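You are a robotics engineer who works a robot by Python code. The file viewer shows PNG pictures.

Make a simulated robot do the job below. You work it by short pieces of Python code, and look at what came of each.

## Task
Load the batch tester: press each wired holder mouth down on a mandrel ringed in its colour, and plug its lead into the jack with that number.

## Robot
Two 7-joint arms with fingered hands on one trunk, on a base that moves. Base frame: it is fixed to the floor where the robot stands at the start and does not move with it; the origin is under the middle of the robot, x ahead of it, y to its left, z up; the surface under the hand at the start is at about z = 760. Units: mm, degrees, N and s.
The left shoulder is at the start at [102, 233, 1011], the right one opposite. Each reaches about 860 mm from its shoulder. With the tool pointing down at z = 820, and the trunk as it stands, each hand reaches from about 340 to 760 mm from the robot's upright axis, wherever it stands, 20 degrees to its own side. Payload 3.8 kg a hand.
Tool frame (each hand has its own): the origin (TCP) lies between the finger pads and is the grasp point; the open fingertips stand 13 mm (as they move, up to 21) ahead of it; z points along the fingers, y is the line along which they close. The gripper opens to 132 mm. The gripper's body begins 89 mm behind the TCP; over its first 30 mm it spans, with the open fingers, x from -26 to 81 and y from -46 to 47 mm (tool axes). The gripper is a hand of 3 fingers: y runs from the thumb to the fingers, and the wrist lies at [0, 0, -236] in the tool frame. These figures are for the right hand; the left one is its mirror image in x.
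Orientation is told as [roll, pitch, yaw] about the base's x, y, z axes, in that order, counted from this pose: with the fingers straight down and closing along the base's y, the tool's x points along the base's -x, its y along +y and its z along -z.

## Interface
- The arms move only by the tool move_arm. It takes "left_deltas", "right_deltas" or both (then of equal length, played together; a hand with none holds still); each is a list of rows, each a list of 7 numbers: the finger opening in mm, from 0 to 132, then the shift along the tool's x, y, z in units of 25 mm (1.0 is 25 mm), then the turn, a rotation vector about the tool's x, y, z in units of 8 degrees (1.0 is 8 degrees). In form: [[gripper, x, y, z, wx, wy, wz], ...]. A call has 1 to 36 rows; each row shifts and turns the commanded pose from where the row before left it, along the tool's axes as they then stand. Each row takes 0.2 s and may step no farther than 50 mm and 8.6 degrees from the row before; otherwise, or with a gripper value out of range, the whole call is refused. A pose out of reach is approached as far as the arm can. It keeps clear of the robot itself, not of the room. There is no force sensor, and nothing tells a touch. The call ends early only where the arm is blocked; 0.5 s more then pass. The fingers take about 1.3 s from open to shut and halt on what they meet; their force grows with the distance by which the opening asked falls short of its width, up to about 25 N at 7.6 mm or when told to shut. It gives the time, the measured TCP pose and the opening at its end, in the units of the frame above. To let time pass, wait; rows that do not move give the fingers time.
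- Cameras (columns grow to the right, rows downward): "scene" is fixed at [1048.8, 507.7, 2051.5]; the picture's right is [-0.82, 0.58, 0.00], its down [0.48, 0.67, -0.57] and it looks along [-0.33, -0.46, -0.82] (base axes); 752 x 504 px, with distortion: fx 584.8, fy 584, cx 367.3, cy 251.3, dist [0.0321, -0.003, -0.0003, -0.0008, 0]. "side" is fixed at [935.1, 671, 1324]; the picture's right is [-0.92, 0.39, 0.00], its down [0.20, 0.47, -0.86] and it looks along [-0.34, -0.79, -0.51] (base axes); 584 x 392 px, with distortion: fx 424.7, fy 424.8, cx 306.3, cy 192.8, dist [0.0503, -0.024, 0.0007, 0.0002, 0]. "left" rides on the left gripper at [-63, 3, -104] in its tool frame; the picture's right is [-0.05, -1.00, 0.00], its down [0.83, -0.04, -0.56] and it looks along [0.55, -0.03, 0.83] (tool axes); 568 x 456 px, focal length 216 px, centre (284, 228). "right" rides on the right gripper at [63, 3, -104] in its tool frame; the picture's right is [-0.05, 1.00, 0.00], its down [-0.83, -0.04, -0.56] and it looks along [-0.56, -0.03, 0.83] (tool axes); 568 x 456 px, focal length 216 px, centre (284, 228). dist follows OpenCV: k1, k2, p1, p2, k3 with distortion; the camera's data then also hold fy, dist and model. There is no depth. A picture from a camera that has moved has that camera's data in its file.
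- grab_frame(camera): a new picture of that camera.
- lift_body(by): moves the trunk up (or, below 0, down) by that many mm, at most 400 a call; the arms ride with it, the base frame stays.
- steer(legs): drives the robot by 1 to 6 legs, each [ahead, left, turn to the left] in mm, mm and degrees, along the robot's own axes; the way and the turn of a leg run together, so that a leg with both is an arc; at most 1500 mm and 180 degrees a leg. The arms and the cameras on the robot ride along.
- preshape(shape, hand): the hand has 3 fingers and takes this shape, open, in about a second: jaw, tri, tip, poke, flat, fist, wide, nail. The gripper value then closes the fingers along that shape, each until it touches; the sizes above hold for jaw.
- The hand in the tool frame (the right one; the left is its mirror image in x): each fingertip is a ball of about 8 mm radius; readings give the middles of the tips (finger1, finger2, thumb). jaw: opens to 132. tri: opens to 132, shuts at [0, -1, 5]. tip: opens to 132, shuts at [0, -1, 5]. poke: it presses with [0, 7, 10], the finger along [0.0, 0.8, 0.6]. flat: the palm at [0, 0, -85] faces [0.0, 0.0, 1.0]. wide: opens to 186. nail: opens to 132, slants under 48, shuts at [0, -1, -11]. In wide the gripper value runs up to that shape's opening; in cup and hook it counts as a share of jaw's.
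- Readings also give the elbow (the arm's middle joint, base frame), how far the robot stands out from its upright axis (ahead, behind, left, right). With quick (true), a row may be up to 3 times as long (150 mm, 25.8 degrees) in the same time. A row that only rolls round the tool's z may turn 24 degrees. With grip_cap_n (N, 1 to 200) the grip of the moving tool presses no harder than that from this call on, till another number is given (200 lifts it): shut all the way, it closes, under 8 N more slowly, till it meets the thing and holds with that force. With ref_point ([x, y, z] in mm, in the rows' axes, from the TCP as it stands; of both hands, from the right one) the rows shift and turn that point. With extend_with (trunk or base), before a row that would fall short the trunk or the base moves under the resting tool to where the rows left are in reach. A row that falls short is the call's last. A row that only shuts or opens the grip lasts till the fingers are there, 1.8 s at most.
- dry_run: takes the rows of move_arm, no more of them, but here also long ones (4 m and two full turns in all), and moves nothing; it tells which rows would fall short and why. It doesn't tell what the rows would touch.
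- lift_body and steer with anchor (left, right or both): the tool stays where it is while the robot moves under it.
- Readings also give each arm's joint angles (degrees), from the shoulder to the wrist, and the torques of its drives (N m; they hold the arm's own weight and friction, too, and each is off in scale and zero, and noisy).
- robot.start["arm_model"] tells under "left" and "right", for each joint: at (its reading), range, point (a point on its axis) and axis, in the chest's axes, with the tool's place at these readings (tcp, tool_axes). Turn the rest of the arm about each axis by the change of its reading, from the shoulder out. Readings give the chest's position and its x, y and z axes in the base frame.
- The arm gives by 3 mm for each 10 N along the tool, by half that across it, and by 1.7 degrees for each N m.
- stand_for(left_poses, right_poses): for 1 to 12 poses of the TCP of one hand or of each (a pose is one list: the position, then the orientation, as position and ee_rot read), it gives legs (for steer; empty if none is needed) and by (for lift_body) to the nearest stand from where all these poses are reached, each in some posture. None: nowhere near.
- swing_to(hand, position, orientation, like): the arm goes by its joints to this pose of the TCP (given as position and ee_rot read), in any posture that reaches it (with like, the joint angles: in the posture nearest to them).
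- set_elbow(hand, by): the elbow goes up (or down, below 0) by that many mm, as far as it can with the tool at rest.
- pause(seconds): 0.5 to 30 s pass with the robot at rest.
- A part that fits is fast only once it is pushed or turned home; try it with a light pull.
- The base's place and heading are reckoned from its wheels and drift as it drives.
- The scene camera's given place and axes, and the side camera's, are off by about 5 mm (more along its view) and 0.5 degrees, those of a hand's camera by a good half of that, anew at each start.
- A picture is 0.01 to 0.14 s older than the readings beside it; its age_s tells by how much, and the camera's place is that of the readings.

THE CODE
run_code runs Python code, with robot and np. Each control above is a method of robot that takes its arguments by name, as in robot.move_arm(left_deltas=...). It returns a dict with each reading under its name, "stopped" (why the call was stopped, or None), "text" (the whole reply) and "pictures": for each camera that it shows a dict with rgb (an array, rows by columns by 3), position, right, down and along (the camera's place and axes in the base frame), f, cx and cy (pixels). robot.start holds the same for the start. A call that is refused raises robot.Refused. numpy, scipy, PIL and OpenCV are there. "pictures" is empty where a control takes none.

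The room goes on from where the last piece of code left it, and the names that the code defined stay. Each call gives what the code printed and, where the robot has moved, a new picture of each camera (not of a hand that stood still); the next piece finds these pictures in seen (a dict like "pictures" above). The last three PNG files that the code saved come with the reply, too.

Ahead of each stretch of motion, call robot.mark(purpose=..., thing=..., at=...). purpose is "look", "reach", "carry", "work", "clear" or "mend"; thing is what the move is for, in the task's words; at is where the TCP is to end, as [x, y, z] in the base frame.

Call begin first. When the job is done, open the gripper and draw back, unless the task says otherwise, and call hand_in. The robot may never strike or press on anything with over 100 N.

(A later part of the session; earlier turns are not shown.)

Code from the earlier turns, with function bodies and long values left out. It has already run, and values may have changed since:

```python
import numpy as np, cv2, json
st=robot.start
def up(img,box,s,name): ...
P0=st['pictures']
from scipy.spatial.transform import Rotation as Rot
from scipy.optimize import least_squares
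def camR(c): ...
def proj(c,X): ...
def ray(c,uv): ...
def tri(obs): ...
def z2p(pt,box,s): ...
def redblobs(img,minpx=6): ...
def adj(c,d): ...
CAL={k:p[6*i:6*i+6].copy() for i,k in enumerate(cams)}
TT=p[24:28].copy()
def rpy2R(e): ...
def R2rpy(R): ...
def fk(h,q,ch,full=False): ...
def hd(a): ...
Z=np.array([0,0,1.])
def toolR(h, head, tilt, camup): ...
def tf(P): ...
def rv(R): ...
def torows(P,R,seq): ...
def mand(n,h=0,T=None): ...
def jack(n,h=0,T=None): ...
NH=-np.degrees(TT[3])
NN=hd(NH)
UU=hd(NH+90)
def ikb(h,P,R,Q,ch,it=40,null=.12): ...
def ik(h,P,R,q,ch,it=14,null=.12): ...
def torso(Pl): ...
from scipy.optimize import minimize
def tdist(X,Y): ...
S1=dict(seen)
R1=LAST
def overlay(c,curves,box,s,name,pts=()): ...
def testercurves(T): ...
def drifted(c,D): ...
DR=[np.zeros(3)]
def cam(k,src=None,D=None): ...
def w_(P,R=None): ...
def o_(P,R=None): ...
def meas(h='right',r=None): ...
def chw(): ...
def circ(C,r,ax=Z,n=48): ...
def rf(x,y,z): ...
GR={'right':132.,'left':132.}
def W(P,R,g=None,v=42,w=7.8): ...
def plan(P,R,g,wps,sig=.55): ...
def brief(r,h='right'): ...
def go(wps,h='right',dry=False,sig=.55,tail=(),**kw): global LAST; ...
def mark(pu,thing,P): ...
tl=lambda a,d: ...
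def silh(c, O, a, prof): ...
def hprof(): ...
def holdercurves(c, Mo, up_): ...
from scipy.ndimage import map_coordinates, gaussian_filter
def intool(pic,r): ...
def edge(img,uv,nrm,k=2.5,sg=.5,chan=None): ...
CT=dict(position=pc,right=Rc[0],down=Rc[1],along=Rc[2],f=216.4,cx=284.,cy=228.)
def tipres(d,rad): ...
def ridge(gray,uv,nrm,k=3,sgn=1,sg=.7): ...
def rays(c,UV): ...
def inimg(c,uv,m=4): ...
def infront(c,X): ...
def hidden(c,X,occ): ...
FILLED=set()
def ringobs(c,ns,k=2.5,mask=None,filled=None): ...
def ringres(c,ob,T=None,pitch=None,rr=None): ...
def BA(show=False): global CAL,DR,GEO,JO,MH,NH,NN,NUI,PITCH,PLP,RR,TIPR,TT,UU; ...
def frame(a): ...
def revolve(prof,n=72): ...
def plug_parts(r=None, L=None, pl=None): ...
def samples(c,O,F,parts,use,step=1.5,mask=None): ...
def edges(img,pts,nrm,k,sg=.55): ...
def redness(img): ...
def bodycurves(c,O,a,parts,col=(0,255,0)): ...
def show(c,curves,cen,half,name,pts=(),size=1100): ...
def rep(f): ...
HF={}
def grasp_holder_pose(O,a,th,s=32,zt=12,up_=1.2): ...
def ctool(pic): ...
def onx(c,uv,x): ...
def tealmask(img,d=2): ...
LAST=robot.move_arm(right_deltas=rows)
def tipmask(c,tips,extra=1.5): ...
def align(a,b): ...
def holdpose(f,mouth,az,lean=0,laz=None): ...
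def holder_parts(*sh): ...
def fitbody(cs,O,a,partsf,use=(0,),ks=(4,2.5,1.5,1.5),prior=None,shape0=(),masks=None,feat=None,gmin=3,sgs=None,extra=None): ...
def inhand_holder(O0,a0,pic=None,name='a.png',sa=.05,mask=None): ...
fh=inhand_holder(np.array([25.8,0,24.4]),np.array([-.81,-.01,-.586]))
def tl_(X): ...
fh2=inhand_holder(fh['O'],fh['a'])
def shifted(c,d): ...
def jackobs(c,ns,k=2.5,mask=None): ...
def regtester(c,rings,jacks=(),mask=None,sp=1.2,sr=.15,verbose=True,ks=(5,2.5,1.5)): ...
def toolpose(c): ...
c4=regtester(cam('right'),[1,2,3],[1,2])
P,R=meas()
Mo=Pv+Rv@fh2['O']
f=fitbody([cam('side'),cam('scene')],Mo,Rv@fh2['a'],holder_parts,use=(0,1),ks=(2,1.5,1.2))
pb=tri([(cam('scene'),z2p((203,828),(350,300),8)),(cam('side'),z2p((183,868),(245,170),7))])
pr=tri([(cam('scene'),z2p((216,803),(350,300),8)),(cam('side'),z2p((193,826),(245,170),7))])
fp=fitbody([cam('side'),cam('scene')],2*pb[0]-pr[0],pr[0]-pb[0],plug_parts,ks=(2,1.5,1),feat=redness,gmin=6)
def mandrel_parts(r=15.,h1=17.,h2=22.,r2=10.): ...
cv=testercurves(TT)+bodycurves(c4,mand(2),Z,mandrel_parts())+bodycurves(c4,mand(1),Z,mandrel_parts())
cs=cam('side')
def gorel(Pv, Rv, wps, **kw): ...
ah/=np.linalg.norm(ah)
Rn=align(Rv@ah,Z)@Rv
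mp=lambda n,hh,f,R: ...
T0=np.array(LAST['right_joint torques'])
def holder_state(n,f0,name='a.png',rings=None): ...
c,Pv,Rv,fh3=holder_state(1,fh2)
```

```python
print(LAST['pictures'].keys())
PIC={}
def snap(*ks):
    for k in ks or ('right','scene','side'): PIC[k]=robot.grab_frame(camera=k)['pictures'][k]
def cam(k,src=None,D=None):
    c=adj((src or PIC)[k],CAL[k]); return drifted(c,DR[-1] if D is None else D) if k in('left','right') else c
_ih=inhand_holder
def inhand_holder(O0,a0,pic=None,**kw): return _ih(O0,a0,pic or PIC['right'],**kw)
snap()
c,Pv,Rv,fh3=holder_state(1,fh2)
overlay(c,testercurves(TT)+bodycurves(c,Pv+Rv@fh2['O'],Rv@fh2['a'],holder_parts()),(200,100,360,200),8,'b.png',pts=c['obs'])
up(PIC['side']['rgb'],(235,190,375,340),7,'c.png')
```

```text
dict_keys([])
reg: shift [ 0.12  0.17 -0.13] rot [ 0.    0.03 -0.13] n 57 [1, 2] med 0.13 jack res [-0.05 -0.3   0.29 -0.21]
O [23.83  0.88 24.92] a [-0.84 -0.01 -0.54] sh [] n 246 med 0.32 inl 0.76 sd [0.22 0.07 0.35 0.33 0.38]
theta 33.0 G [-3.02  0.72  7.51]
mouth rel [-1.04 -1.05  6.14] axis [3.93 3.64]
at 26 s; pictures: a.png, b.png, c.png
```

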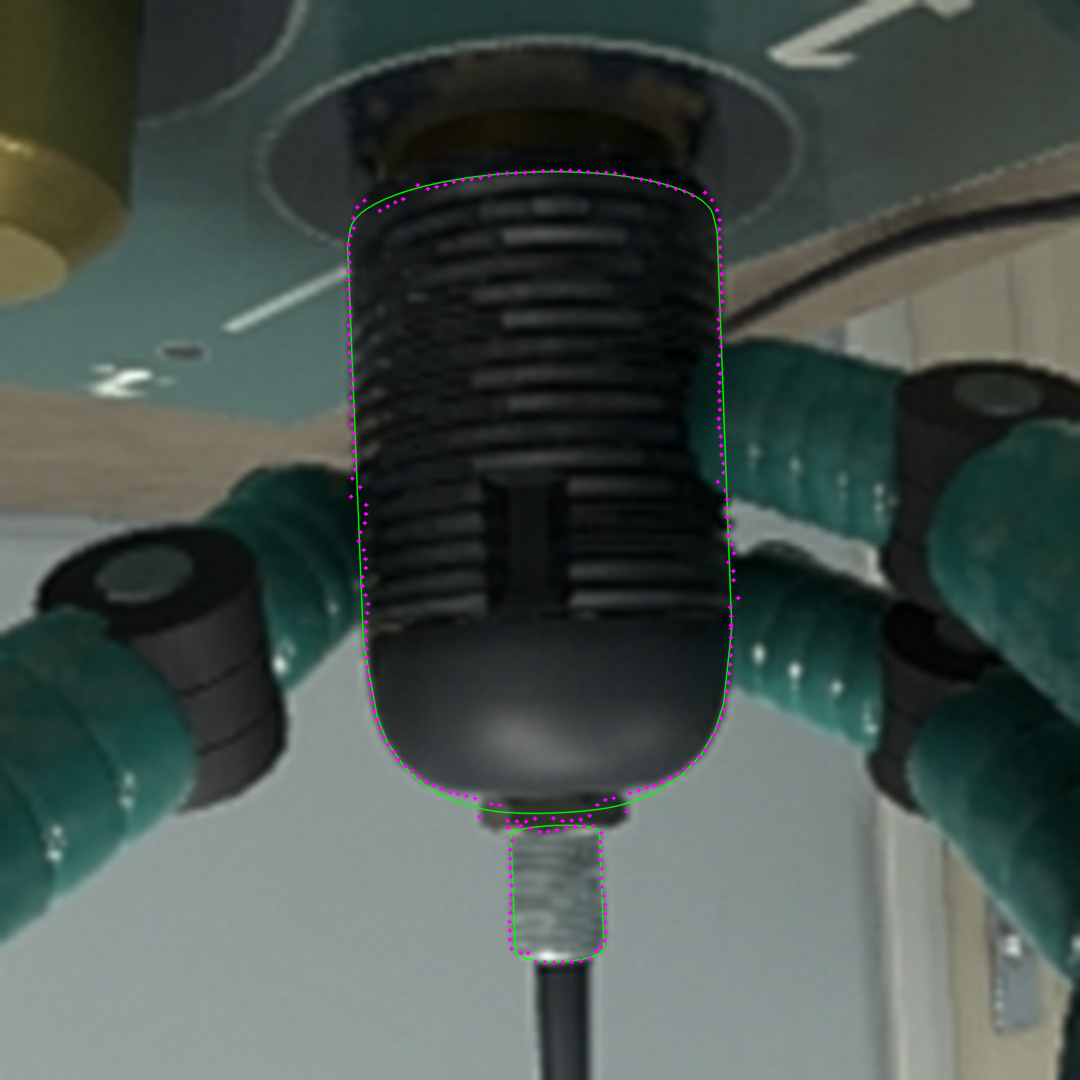

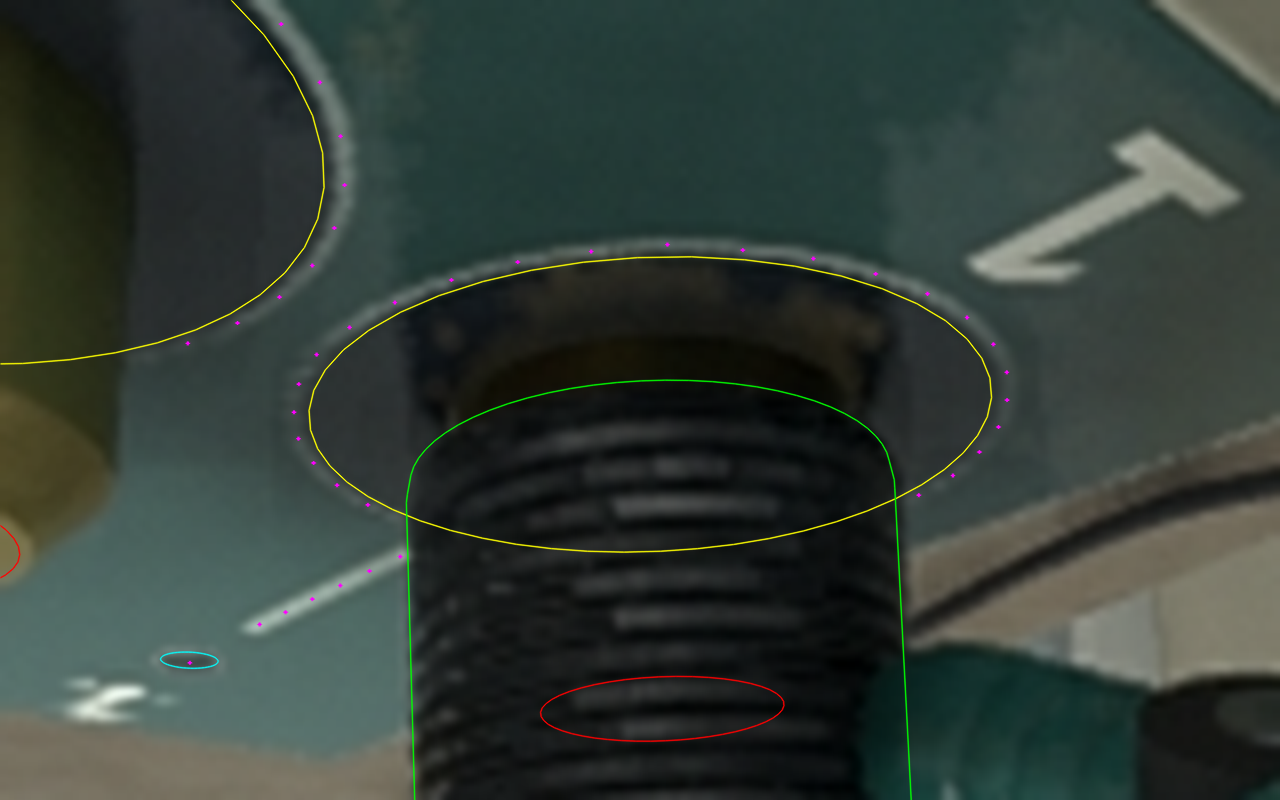

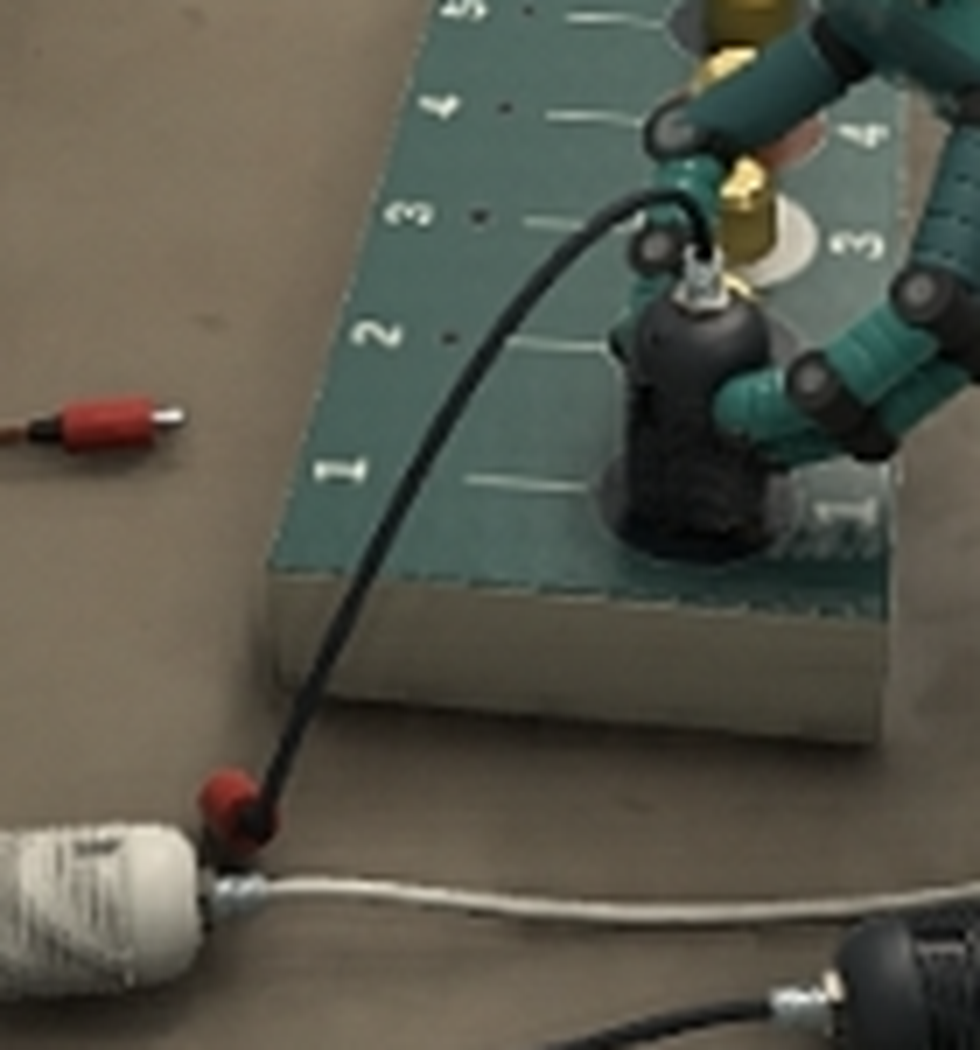

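```python
def force(Ta,Tb):
    P,R,pts,ax=fk('right',LAST['right_joint angles'],chw(),True); Jv=np.cross(ax,P-pts)/1000; w=np.array([.3,.3,.4,.4,2,2,2])
    return np.linalg.lstsq(Jv*w[:,None],(np.array(Tb)-np.array(Ta))*w,rcond=None)[0]
print('force by hand',force(T0,LAST['right_joint torques']))
Pa,Ra=meas()
def nudge(d,n=2,g=None,w=None,**kw):
    global LAST
    P,R=meas(); g=GR['right'] if g is None else g
    LAST=robot.move_arm(right_deltas=[[float(g)]+list(map(float,R.T@np.array(d,float)/25/n))+[0,0,0]]*n,**kw); GR['right']=g; brief(LAST); print('  moved',meas()[0]-P)
nudge(-Z*5); print('force by hand',force(T0,LAST['right_joint torques']),LAST['right_fingertips'])
snap(); c=regtester(cam('right'),[1,2,3],[1,2]); Pv,Rv=toolpose(c); print(tl_(Pv+Rv@fh2['O']))
overlay(c,bodycurves(c,mand(1),Z,holder_parts()),(200,100,360,300),6,'b.png')
up(PIC['side']['rgb'],(235,190,375,340),7,'c.png')
```

```text
force by hand [ 1.09 -0.9  -7.69]
t 27.1 P [645.1 132.2 845.4] grip 30.8 q [ 135  128 -115  132  -46   38   33] stopped None
  moved [-0.41  0.39 -4.3 ]
force by hand [ 0.63 -1.64 -9.26] [[11.8, 21.4, 4.1], [-12.0, 24.6, 5.1], [-0.1, -21.7, 2.5]]
reg: shift [-1.49  0.58 -0.27] rot [ 0.02  0.06 -0.15] n 55 [1, 2] med 0.1 jack res [-0.   -0.27  0.05 -0.23]
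[ 0.01 -0.32 -0.15]
at 27 s; pictures: scene, right, side, b.png, c.png
```

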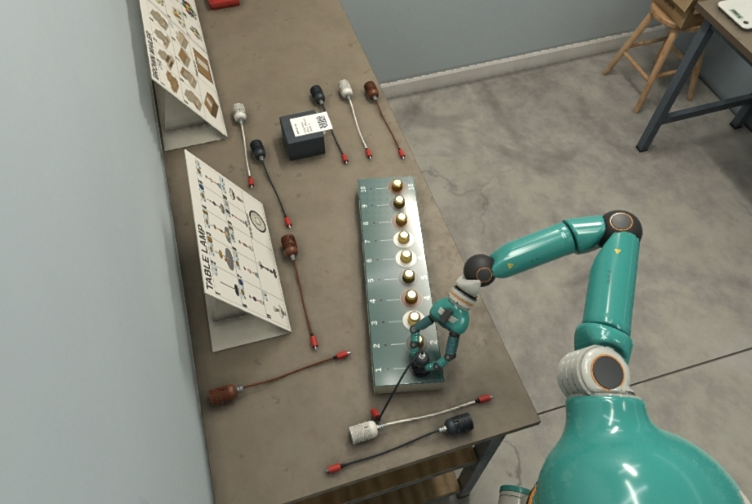

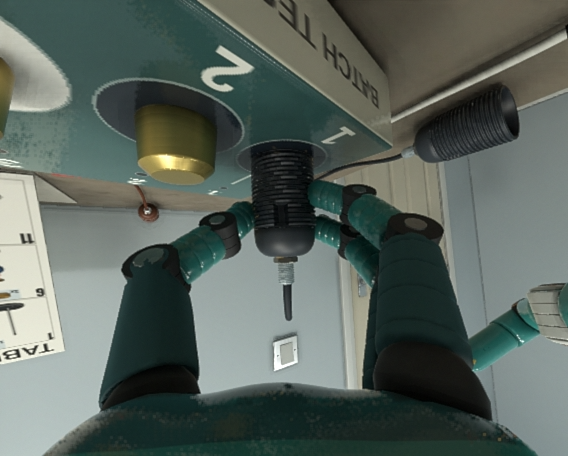

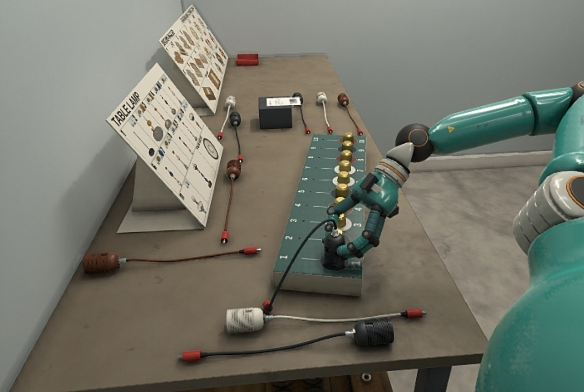

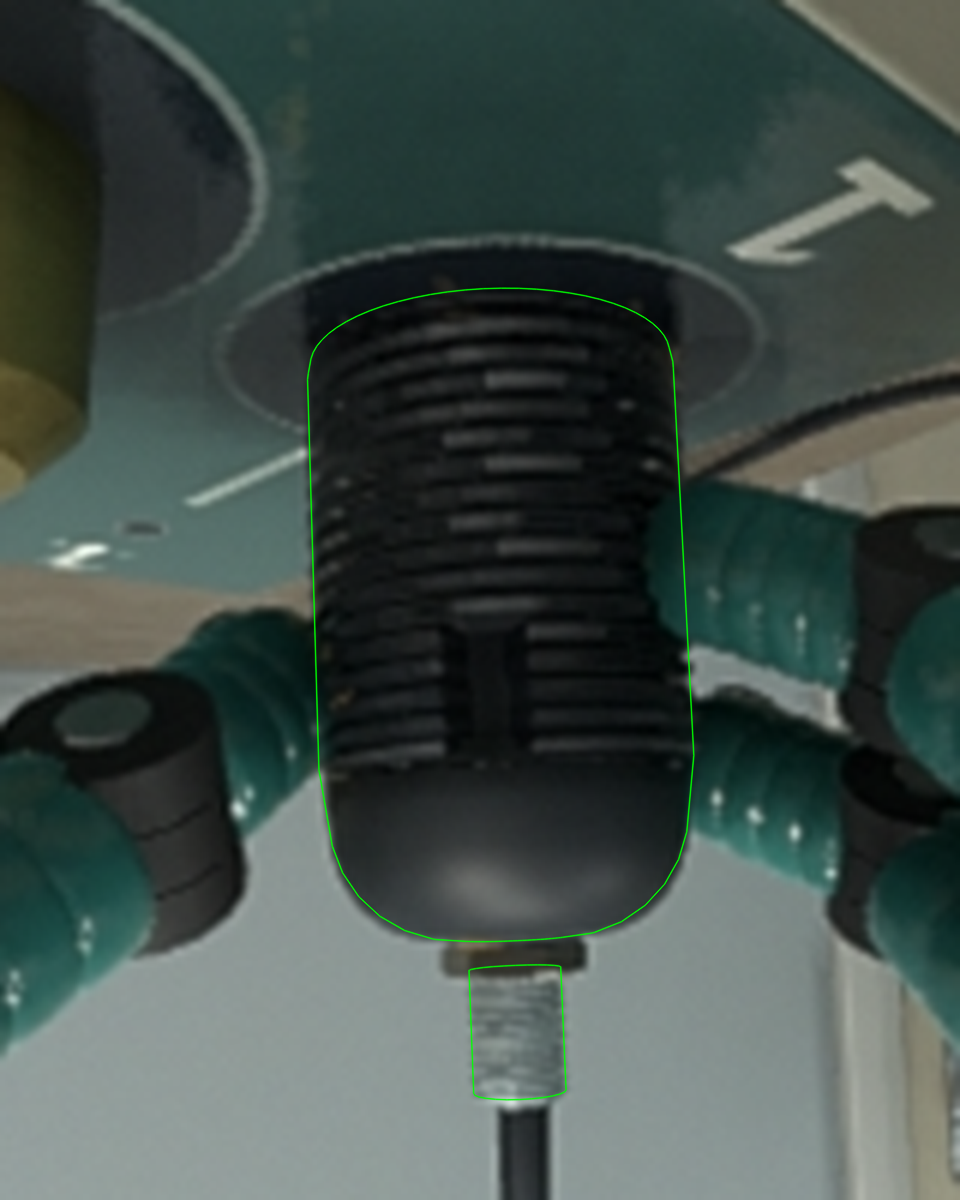

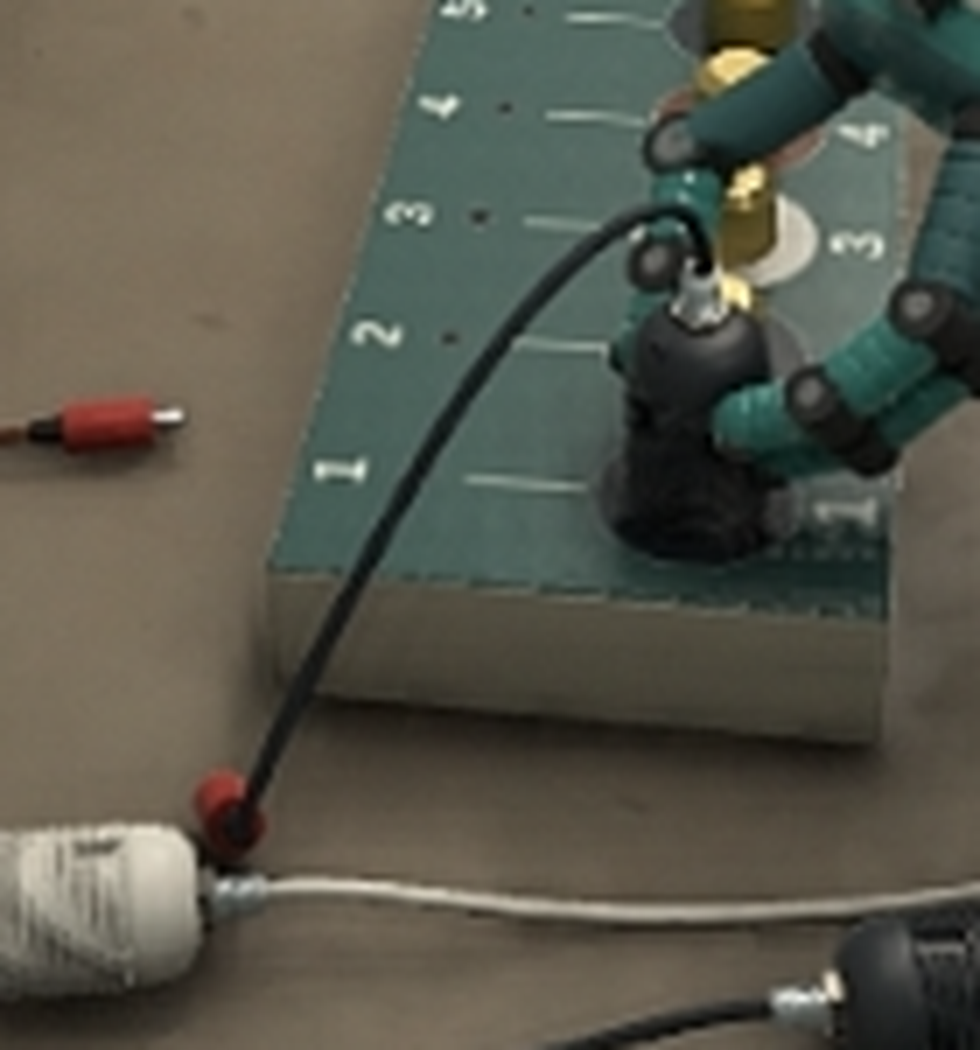

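```python
nudge(-Z*3,1); print('force by hand',force(T0,LAST['right_joint torques']),LAST['right_fingertips'])
snap(); c=regtester(cam('right'),[1,2,3],[1,2]); Pv,Rv=toolpose(c); print(tl_(Pv+Rv@fh2['O']))
overlay(c,bodycurves(c,mand(1),Z,holder_parts()),(200,100,360,300),6,'b.png')
up(PIC['side']['rgb'],(235,190,375,340),7,'c.png'); up(PIC['scene']['rgb'],(340,330,450,450),8,'a.png')
```

```text
t 27.6 P [645.3 132.1 845.1] grip 30.9 q [ 135  128 -115  132  -46   38   32] stopped None
  moved [ 0.2  -0.09 -0.3 ]
force by hand [  2.77  -2.12 -15.23] [[12.5, 23.0, 3.9], [-12.0, 24.6, 5.1], [-0.1, -21.7, 2.5]]
reg: shift [1.   1.07 0.1 ] rot [ 0.09 -0.04 -0.14] n 53 [1, 2] med 0.115 jack res [ 0.03 -0.21  0.17 -0.15]
[ 0.09 -0.34 -0.41]
at 28 s; pictures: scene, side, b.png, c.png, a.png
```

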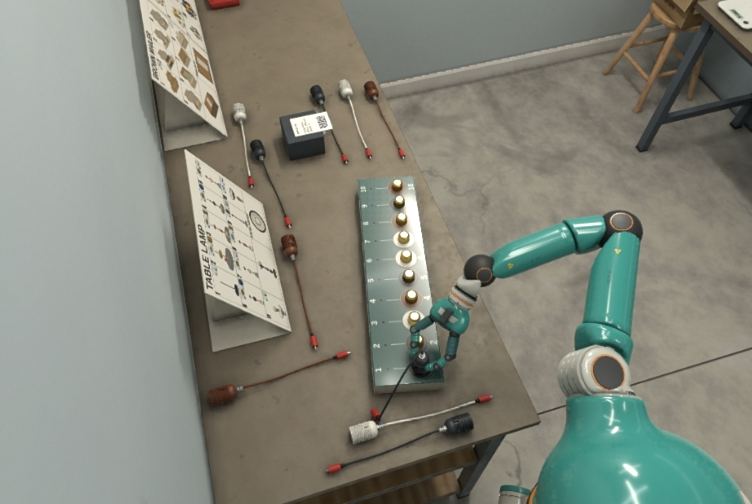

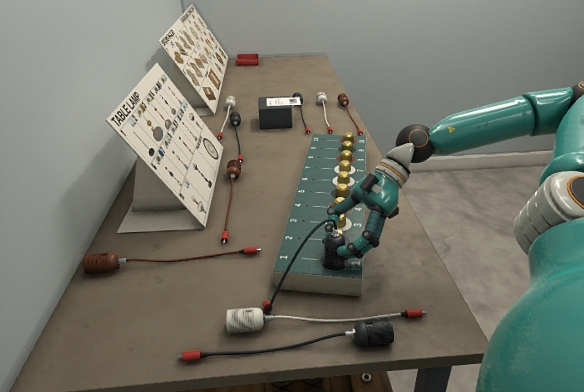

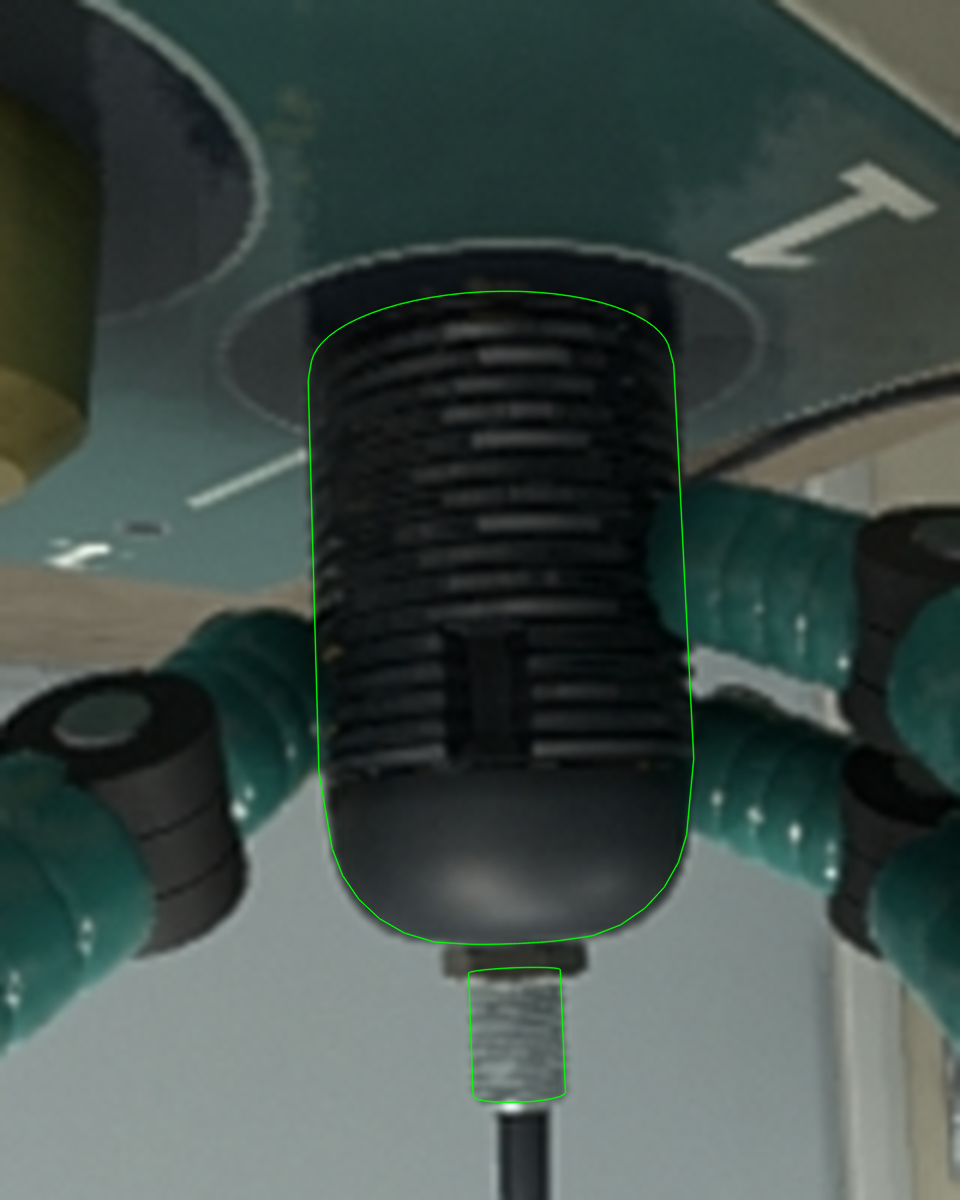

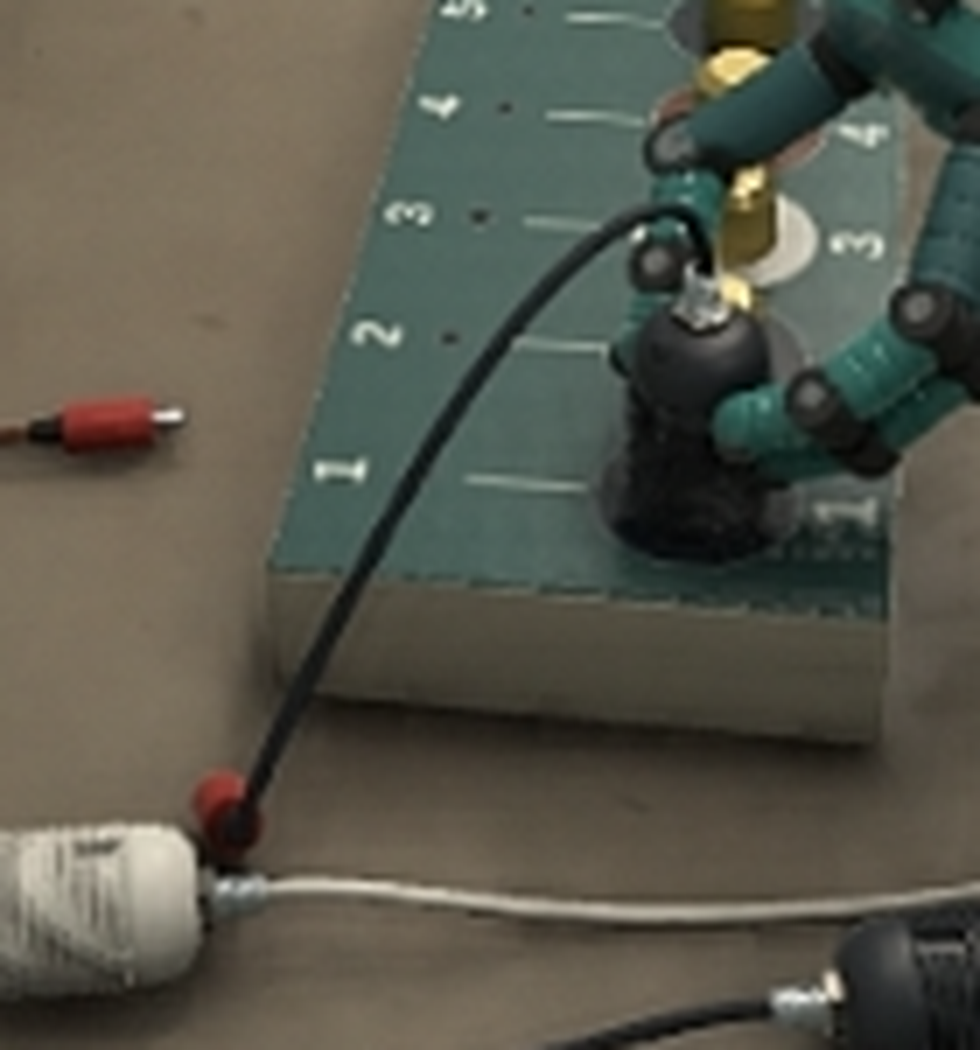

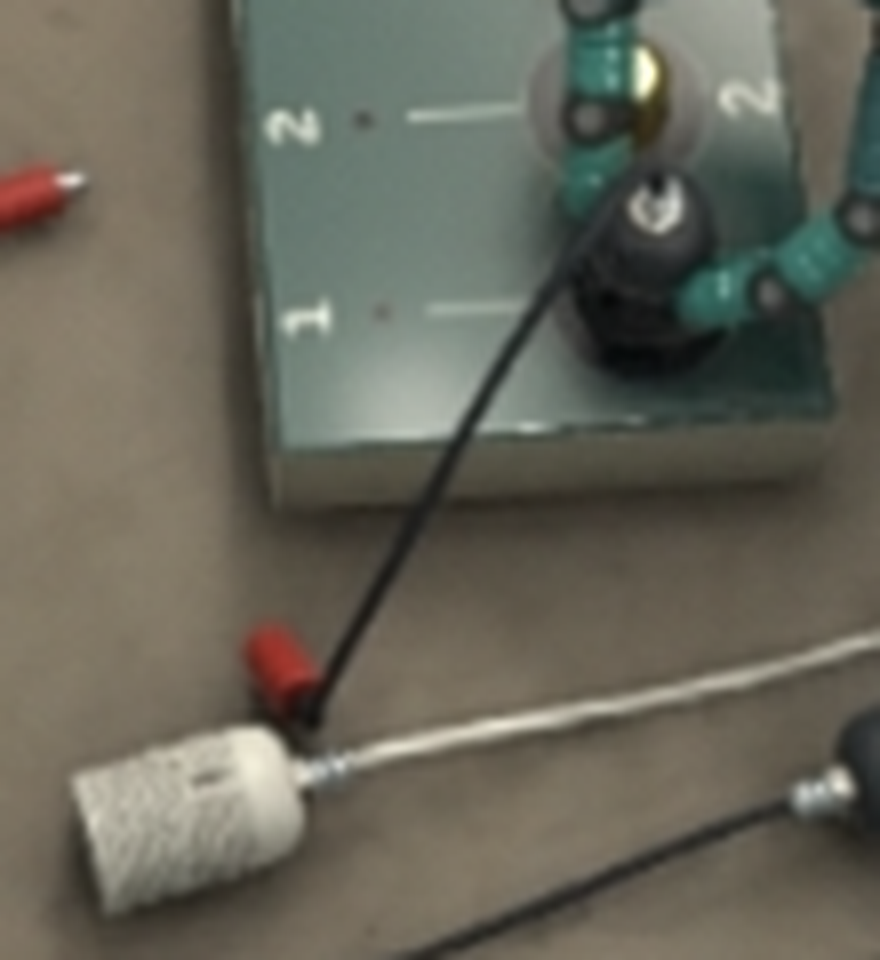

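```python
FILLED.add(1)
for a_,b_ in [((262,640),(220,795)),((298,697),(236,826)),((316,720),(243,832))]:
    t=tri([(cam('scene'),z2p(a_,(340,330),8)),(cam('side'),z2p(b_,(235,190),7))]); print(t,tl_(t[0]))
A_=tri([(cam('scene'),z2p((262,640),(340,330),8)),(cam('side'),z2p((220,795),(235,190),7))])[0]; B_=tri([(cam('scene'),z2p((298,697),(340,330),8)),(cam('side'),z2p((236,826),(235,190),7))])[0]
fp=fitbody([cam('side'),cam('scene')],A_,B_-A_,plug_parts,ks=(2,1.5,1),feat=redness,gmin=6); rep(fp); print(tl_(fp['O']),np.degrees(np.arcsin(fp['a'][2])),np.degrees(np.arctan2(-fp['a'][1],-fp['a'][0])))
for k,nm in (('side','c.png'),('scene','a.png')):
    cs=cam(k); show(cs,bodycurves(cs,fp['O'],fp['a'],plug_parts()),fp['O'],30,nm,size=800)
print('W1 cap',tl_(HF['W1']['O']+HF['W1']['a']*58),'nipple end',tl_(HF['W1']['O']+HF['W1']['a']*73))
```

```text
(array([787.34, 143.25, 765.43]), [array([ 0., -0.]), array([-0.1,  0. ])]) [113.26  77.1  -44.06]
(array([790.33, 165.47, 776.94]), [array([ 0.2, -0.1]), array([-0.3,  0.1])]) [104.54  97.76 -32.55]
(array([791.63, 175.8 , 785.36]), [array([ 0.2, -0.1]), array([-0.3,  0.1])]) [100.41 107.31 -24.13]
O [787.26 149.63 765.86] a [0.21 0.61 0.77] sh [] n 21 med 0.23 inl 0.95 sd [1.13 3.79 5.22 2.99 3.14]
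[109.95  82.55 -43.63] 50.177570856954574 -108.93959397670196
W1 cap [108.08 122.   -30.84] nipple end [ 93.46 118.66 -30.54]
at 28 s; pictures: c.png, a.png
```

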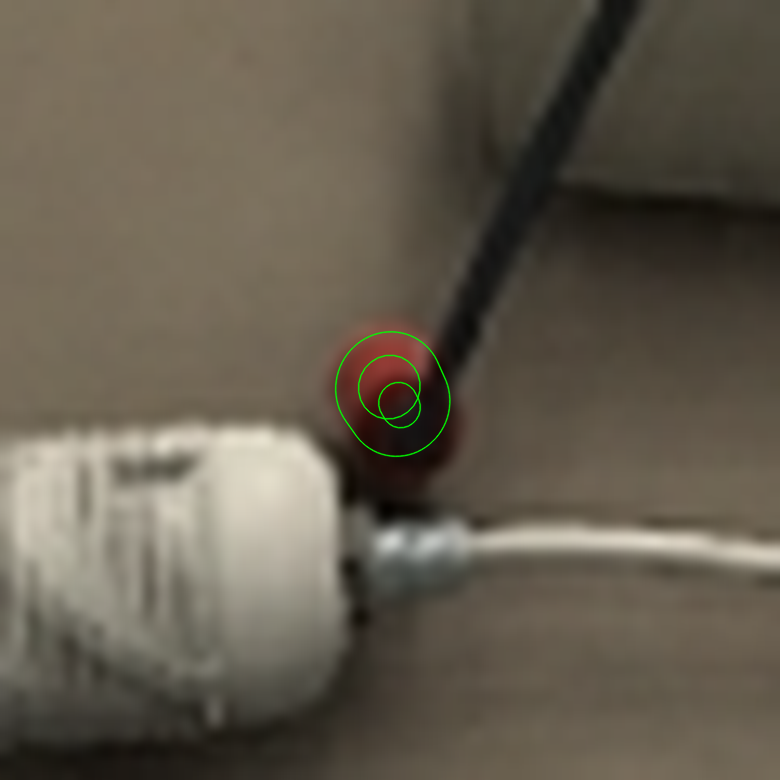

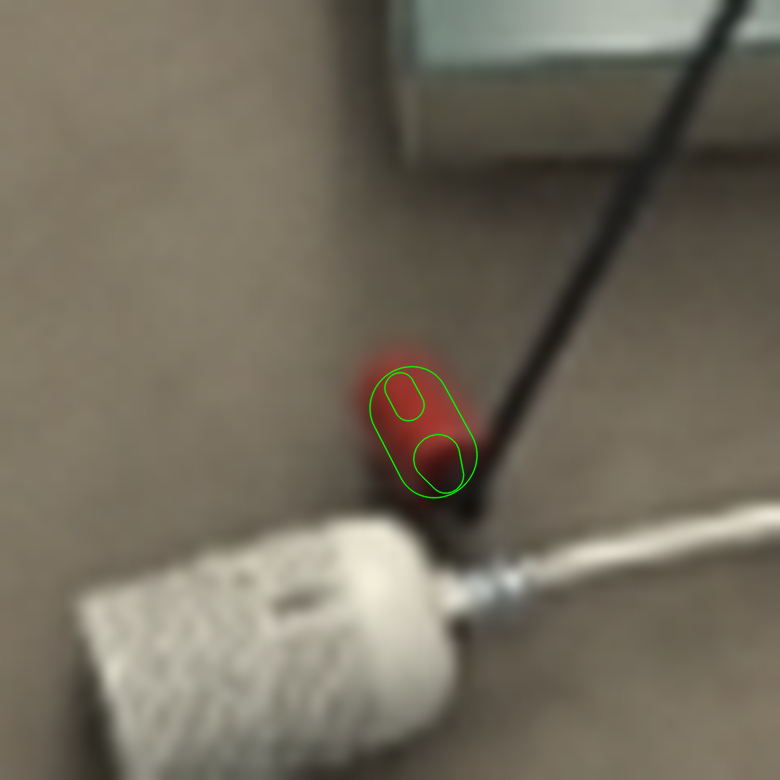

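```python
def curve3d(c1,p1,c2,p2):
    from scipy.interpolate import splprep,splev
    p2=np.array(p2); tck,_=splprep(p2.T,s=0,k=min(3,len(p2)-1)); q=np.array(splev(np.linspace(0,1,200),tck)).T; D2=rays(c2,q); out=[]
    for uv in p1:
        d=ray(c1,uv); n=np.cross(d,D2); n/=np.linalg.norm(n,axis=1)[:,None]; e=np.abs(n@(c2['position']-c1['position'])); i=np.argmin(e)
        out.append((tri([(c1,uv),(c2,q[i])])[0],e[i]))
    return out
sd_=[z2p(q,(235,190),7) for q in [(660,212),(600,243),(510,335),(455,415),(400,505),(320,660),(250,810)]]
sc_=[z2p(q,(340,330),8) for q in [(645,172),(600,215),(560,275),(490,390),(410,530),(318,715)]]
for X,e in curve3d(cam('side'),sd_,cam('scene'),sc_):
    t=tl_(X); print(t,round(e,1),'radial',np.hypot(*t[:2]).round(),'az',np.degrees(np.arctan2(t[1],t[0])).round())
print(LAST['left_joint angles'],meas('left')[0],R2rpy(meas('left')[1]))
ch=chw()
for az in (45,60,75):
  for nm,P in (('hang',mand(1,30)+hd(NH+47)*138),('jack',jack(1,17))):
    R=toolR('left',NH+180+az,32,False); Q,e,pts,mg=ikb('left',P,R,[[120,60,-60,90,-70,80,60],[120,60,-60,90,-70,80,-30]],ch,60); print(az,nm,np.round(Q[0]),e.round(1),np.round(tf(pts[0,3])))
```

```text
[10.8   8.66 95.38] 0.0 radial 14.0 az 39.0
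[24.07 21.88 94.34] 0.2 radial 33.0 az 42.0
[43.02 44.69 82.14] 0.2 radial 62.0 az 46.0
[54.81 57.53 67.06] 0.3 radial 79.0 az 46.0
[66.42 69.55 48.53] 0.2 radial 96.0 az 46.0
[83.51 86.93 13.92] 0.2 radial 121.0 az 46.0
[ 98.62 104.7  -19.13] 0.2 radial 144.0 az 47.0
[127.6, 129.4, -56.2, 124.9, -78.6, 108.5, -24.8] [1152.51  690.27 1022.7 ] [  2.1  -25.    -8.04]
45 hang [119.  33. -68.  80. -68.  74.  43.] [0. 0.] [ 836.  764. 1006.]
45 jack [124.  13. -69.  54. -70.  75.  37.] [0. 0.] [ 764.  673. 1003.]
60 hang [118.  37. -68.  90. -77.  68.  64.] [0. 0.] [ 846.  783. 1006.]
60 jack [122.  18. -69.  67. -78.  67.  60.] [0. 0.] [ 786.  694. 1001.]
75 hang [119.  40. -70.  98. -86.  63.  86.] [0. 0.] [ 850.  794. 1014.]
75 jack [123.  21. -72.  77. -87.  62.  84.] [0. 0.] [ 796.  705. 1008.]
at 28 s; pictures: none, as the robot has not moved
```

```python
def intoolL(pic,r):
    P,R=np.array(r['left_position']),rpy2R(r['left_ee_rot']); return R.T@(pic['position']-P),camR(pic)@R
a1,a2=intoolL(P0['left'],st),intoolL(S1['left'],R1); print(a1[0],a2[0]); np.set_printoptions(precision=4); print(a1[1],a2[1],camR(CT)); np.set_printoptions(precision=2)
Mx=np.diag([-1.,1,1]); Rr_=camR(CT); CTL=dict(position=Mx@CT['position'],right=-Mx@Rr_[0],down=Mx@Rr_[1],along=Mx@Rr_[2],f=216.4,cx=284.,cy=228.)
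print(np.degrees(rv(camR(CTL)@a1[1].T)),np.degrees(rv(camR(CTL)@a2[1].T)))
cl=adj(CTL,CAL['left']); cl['rgb']=P0['left']['rgb']
overlay(cl,[(circ(np.array(t),8.3,np.array(t)-cl['position']),(255,255,0)) for t in [(-12,73.8,5),(12,74,5),(0,-75,4.2)]],(80,150,480,300),4,'a.png')
```

```text
[ -61.48    2.48 -105.39] [ -61.7     2.06 -105.9 ]
[[-0.0518 -0.9987 -0.0028]
 [ 0.8297 -0.0415 -0.5567]
 [ 0.5558 -0.0312  0.8307]] [[-0.0536 -0.9986 -0.    ]
 [ 0.8306 -0.0446 -0.5551]
 [ 0.5543 -0.0298  0.8318]] [[-0.052   0.9986 -0.0006]
 [-0.831  -0.0436 -0.5546]
 [-0.5539 -0.0283  0.8321]]
[-0.14  0.16  0.12] [-0.03  0.08 -0.06]
at 28 s; pictures: a.png
```

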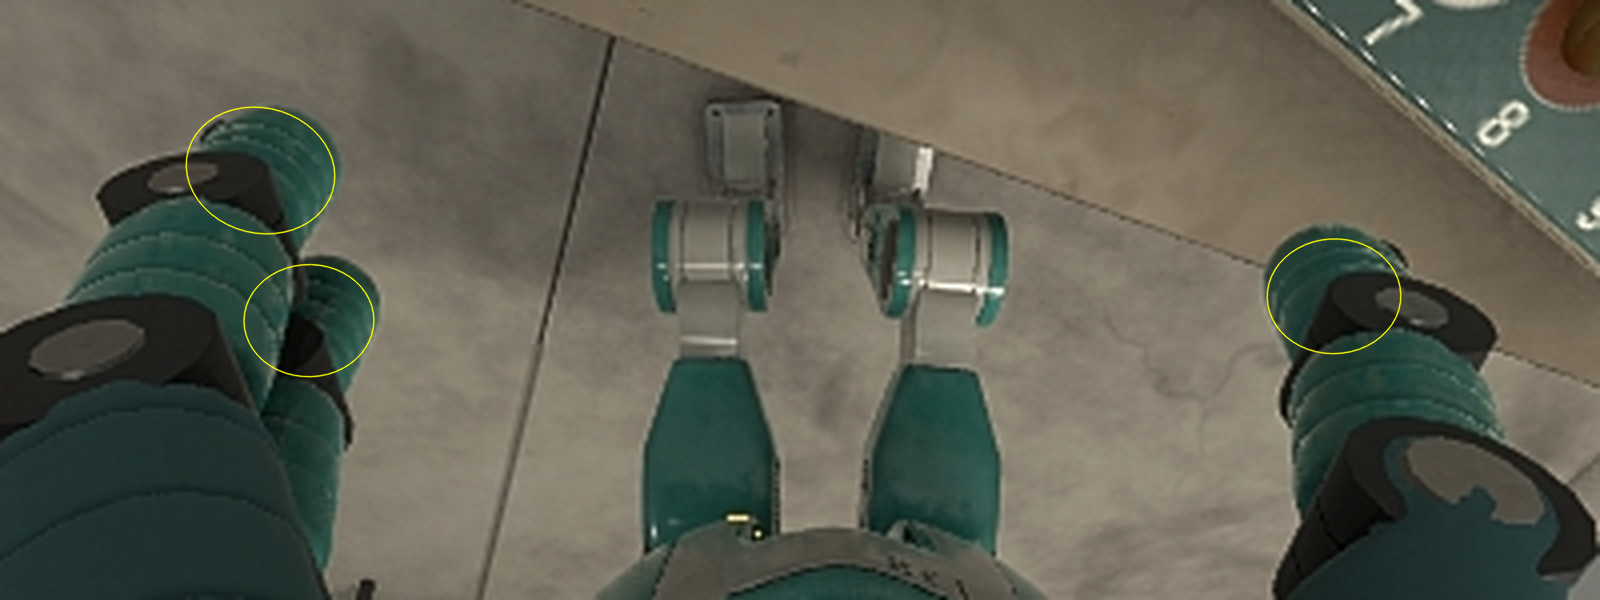

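```python
b=(80,150); TIPOBSL=[]
for tip,cen,qs in [((0,-75,4.2),(1335,290),[(1264,280),(1275,250),(1300,230),(1335,224),(1370,231),(1272,310)]),((-12,73.8,4.8),(270,168),[(235,113),(265,105),(300,112),(330,140),(341,170),(335,200)]),((12,74.2,5),(318,312),[(320,256),(350,262),(372,282),(380,305)])]:
    for q in qs:
        n_=np.array(q,float)-cen; n_/=np.linalg.norm(n_); e,g=edge(P0['left']['rgb'],z2p(q,b,4),n_,1.5); TIPOBSL.append((np.array(tip),e))
_tr=tipres
def tipresL(d,rad):
    c=adj(CTL,d); return np.array([np.linalg.norm(np.cross(ray(c,uv),t-c['position']))-rad for t,uv in TIPOBSL])
d0=CAL['left'].copy()
s=least_squares(lambda d:np.r_[tipresL(d,8.3)/.8,(d-d0)/np.array([1,1,1,.1,.1,.1])],d0); print(d0,s.x); CAL['left']=s.x
CTS={'right':CT,'left':CTL}
def ctool(pic,h='right'):
    c=adj(CTS[h],CAL[h]); c['rgb']=pic['rgb']; return c
def toolpose(c,h='right'):
    ct=adj(CTS[h],CAL[h]); R=camR(c).T@camR(ct); return c['position']-R@ct['position'],R
def snap(*ks):
    for k in ks or ('right','left','scene','side'): PIC[k]=robot.grab_frame(camera=k)['pictures'][k]
def rel(wps,h,V):
    if V is None: return wps
    P,R=meas(h); A=R@V[1].T; return [dict(a,P=P+A@(a['P']-V[0]),R=A@a['R']) for a in wps]
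def go2(wr=None,wl=None,Vr=None,Vl=None,dry=False,dr=0,dl=0,tr=(),tl=(),sync=False,sig=.55,**kw):
    global LAST
    S={}; ws={'right':wr,'left':wl}; Vs={'right':Vr,'left':Vl}
    mk=lambda h,k=1.:plan(*meas(h),GR[h],[dict(a,v=a['v']*k,w=a['w']*k) for a in rel(ws[h],h,Vs[h])],sig)
    for h in ws:
        if ws[h]: S[h]=mk(h)
    if sync and len(S)==2:
        h=min(S,key=lambda x:len(S[x])); n=max(map(len,S.values())); k=1.
        while len(mk(h,k*.97))<=n and k>.1: k*=.97
        S[h]=mk(h,k)
    for h,d,t in (('right',dr,tr),('left',dl,tl)):
        if h in S: S[h]=[meas(h)+(GR[h],)]*d+S[h]+[(S[h][-1][0],S[h][-1][1],g) for g in t]
    n=max(map(len,S.values()))
    for h in S: S[h]+=[S[h][-1]]*(n-len(S[h]))
    rows={h+'_deltas':torows(*meas(h),S[h]) for h in S}
    if dry:
        if n>36: rows={h+'_deltas':torows(*meas(h),S[h][1::2]+S[h][-1:]) for h in S}
        txt=robot.dry_run(**rows)['text']; bad=[l for l in txt.split('\n') if 'fingertips' not in l]; print(n,'rows',bad); return S
    assert n<=36,n
    LAST=robot.move_arm(**rows,**kw)
    for h in S:
        GR[h]=S[h][-1][2]; brief(LAST,h); P2,R2=meas(h); print('  ',h,'rows',n,'off',(P2-S[h][-1][0]).round(1),np.degrees(rv(R2@S[h][-1][1].T)).round(2))
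    return S
AL=NH+46
rp=lambda r,z: mand(1,z)+hd(AL)*r
P,R=meas()
wr=[W(P+Z*1,R,52,v=10),W(rp(2,80),toolR('right',AL,36,False),52,v=25,w=7),W(rp(48,104),toolR('right',AL,10,False),46,v=25,w=7),W(rp(60,72),toolR('right',AL,4,False),40,v=16)]
Rl=toolR('left',NH+180+52,32,False)
PLm,RLm=meas('left')
wl=[W(rp(215,135),Rl,45)]
S=go2(wr,wl,dry=True)
q=LAST['left_joint angles']
for a,b_,_ in S['left']:
    q,e,_,el=ik('left',a,b_,q,ch,8); print(np.round(tf(a)),np.round(tf(a-236*b_[:,2])),np.round(q),round(e,1))
```

```text
[-0.21 -2.13  1.54 -0.09 -0.07 -0.19] [-0.41 -0.99  0.2  -0.06 -0.05 -0.25]
16 rows ['every row is in reach']
[ 887.  995. 1021.] [ 794.  971. 1237.] [124. 128. -53. 125. -77. 108. -23.] 0.0
[ 880.  962. 1017.] [ 799.  942. 1237.] [120. 123. -49. 124. -73. 110. -14.] 0.0
[ 871.  923. 1011.] [ 805.  907. 1237.] [118. 115. -45. 124. -70. 112.  -4.] 0.0
[ 861.  883. 1006.] [ 810.  872. 1236.] [119. 107. -44. 122. -68. 114.   6.] 0.0
[ 852.  843. 1000.] [ 816.  838. 1233.] [130. 100. -57. 121. -65. 113.  14.] 0.0
[843. 804. 995.] [ 822.  805. 1230.] [131.  94. -59. 119. -63. 110.  21.] 0.0
[834. 764. 989.] [ 827.  772. 1225.] [132.  88. -62. 116. -62. 107.  26.] 0.0
[825. 724. 984.] [ 833.  740. 1219.] [133.  83. -64. 112. -61. 104.  31.] 0.0
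[816. 685. 978.] [ 838.  708. 1212.] [134.  77. -66. 109. -60. 100.  34.] 0.0
[806. 645. 973.] [ 842.  677. 1204.] [134.  72. -68. 105. -59.  96.  37.] 0.0
[797. 605. 967.] [ 847.  646. 1194.] [133.  67. -69. 101. -59.  92.  39.] 0.0
[788. 565. 962.] [ 850.  615. 1184.] [133.  62. -70.  96. -58.  89.  41.] 0.0
[779. 526. 956.] [ 853.  585. 1172.] [132.  57. -71.  91. -58.  86.  42.] 0.0
[770. 486. 951.] [ 855.  554. 1160.] [131.  51. -71.  85. -57.  82.  43.] 0.0
[762. 453. 946.] [ 857.  529. 1149.] [130.  47. -71.  80. -57.  80.  43.] 0.0
[760. 442. 944.] [ 857.  521. 1145.] [130.  45. -71.  78. -56.  79.  43.] 0.0
at 28 s; pictures: scene, side
```

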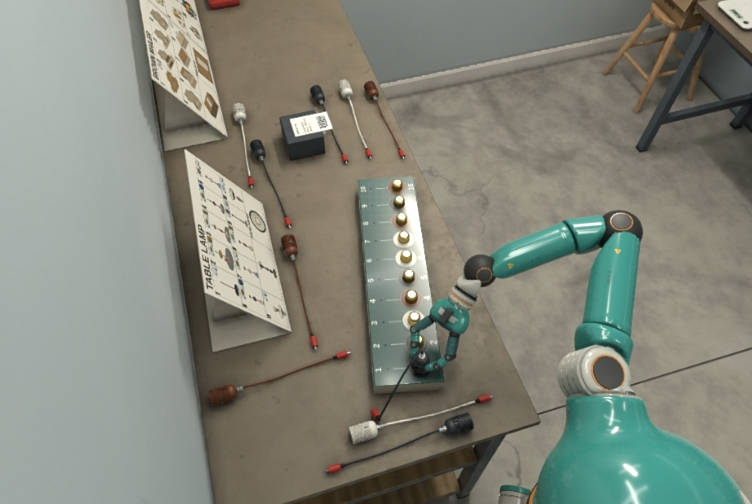

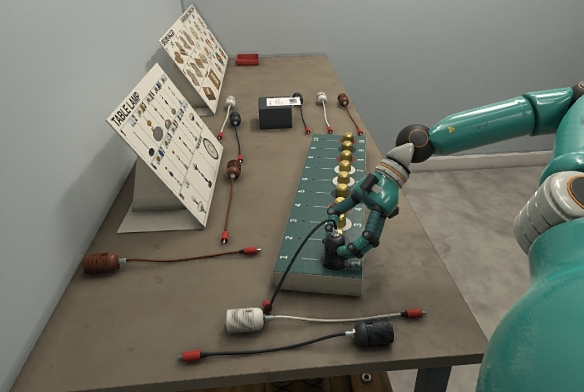

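```python
OFF={'right':np.array([.5,1.,-5.9]),'left':np.zeros(3)}
def start(h):
    P,R=meas(h); return P+OFF[h],R
def go2(wr=None,wl=None,Vr=None,Vl=None,dry=False,dr=0,dl=0,tr=(),tl=(),sync=False,sig=.55,load=(),**kw):
    global LAST
    S={}; ws={'right':wr,'left':wl}; Vs={'right':Vr,'left':Vl}
    mk=lambda h,k=1.:plan(*start(h),GR[h],[dict(a,v=a['v']*k,w=a['w']*k) for a in rel(ws[h],h,Vs[h])],sig)
    for h in ws:
        if ws[h]: S[h]=mk(h)
    if sync and len(S)==2:
        h=min(S,key=lambda x:len(S[x])); n=max(map(len,S.values())); k=1.
        while len(mk(h,k*.97))<=n and k>.1: k*=.97
        S[h]=mk(h,k)
    for h,d,t in (('right',dr,tr),('left',dl,tl)):
        if h in S: S[h]=[start(h)+(GR[h],)]*d+S[h]+[(S[h][-1][0],S[h][-1][1],g) for g in t]
    n=max(map(len,S.values()))
    for h in S: S[h]+=[S[h][-1]]*(n-len(S[h]))
    rows={h+'_deltas':torows(*start(h),S[h]) for h in S}
    if dry:
        if n>36: rows={h+'_deltas':torows(*start(h),S[h][1::2]+S[h][-1:]) for h in S}
        txt=robot.dry_run(**rows)['text']; bad=[l for l in txt.split('\n') if 'fingertips' not in l]; print(n,'rows',bad); S['ok']=bad==['every row is in reach']; return S
    assert n<=36,n
    LAST=robot.move_arm(**rows,**kw)
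    for h in S:
        GR[h]=S[h][-1][2]; brief(LAST,h); P2,R2=meas(h); print('  ',h,'rows',n,'off',(P2-S[h][-1][0]).round(1),np.degrees(rv(R2@S[h][-1][1].T)).round(2))
        OFF[h]=S[h][-1][0]-P2 if h in load else np.zeros(3)
    return S
wr=[W(P,R,20,v=6),W(P+Z*.5,R,52,v=10)]+wr[1:]
mark('reach','lead of holder 1',wr[-1]['P'])
S=go2(wr,wl)
```

```text
t 31.3 P [708.9 147.8 880.9] grip 39.1 q [140  86 -93 120 -69  82  89] stopped None
   right rows 16 off [ 0.5 -2.6 -0.6] [0.45 0.23 0.04]
t 31.3 P [858.1 189.8 942.2] grip 42.6 q [123  42 -59  78 -65  85  46] stopped None
   left rows 16 off [ 0.3 -2.  -2.3] [ 0.24  0.09 -0.06]
at 31 s; pictures: scene, right, left, side
```

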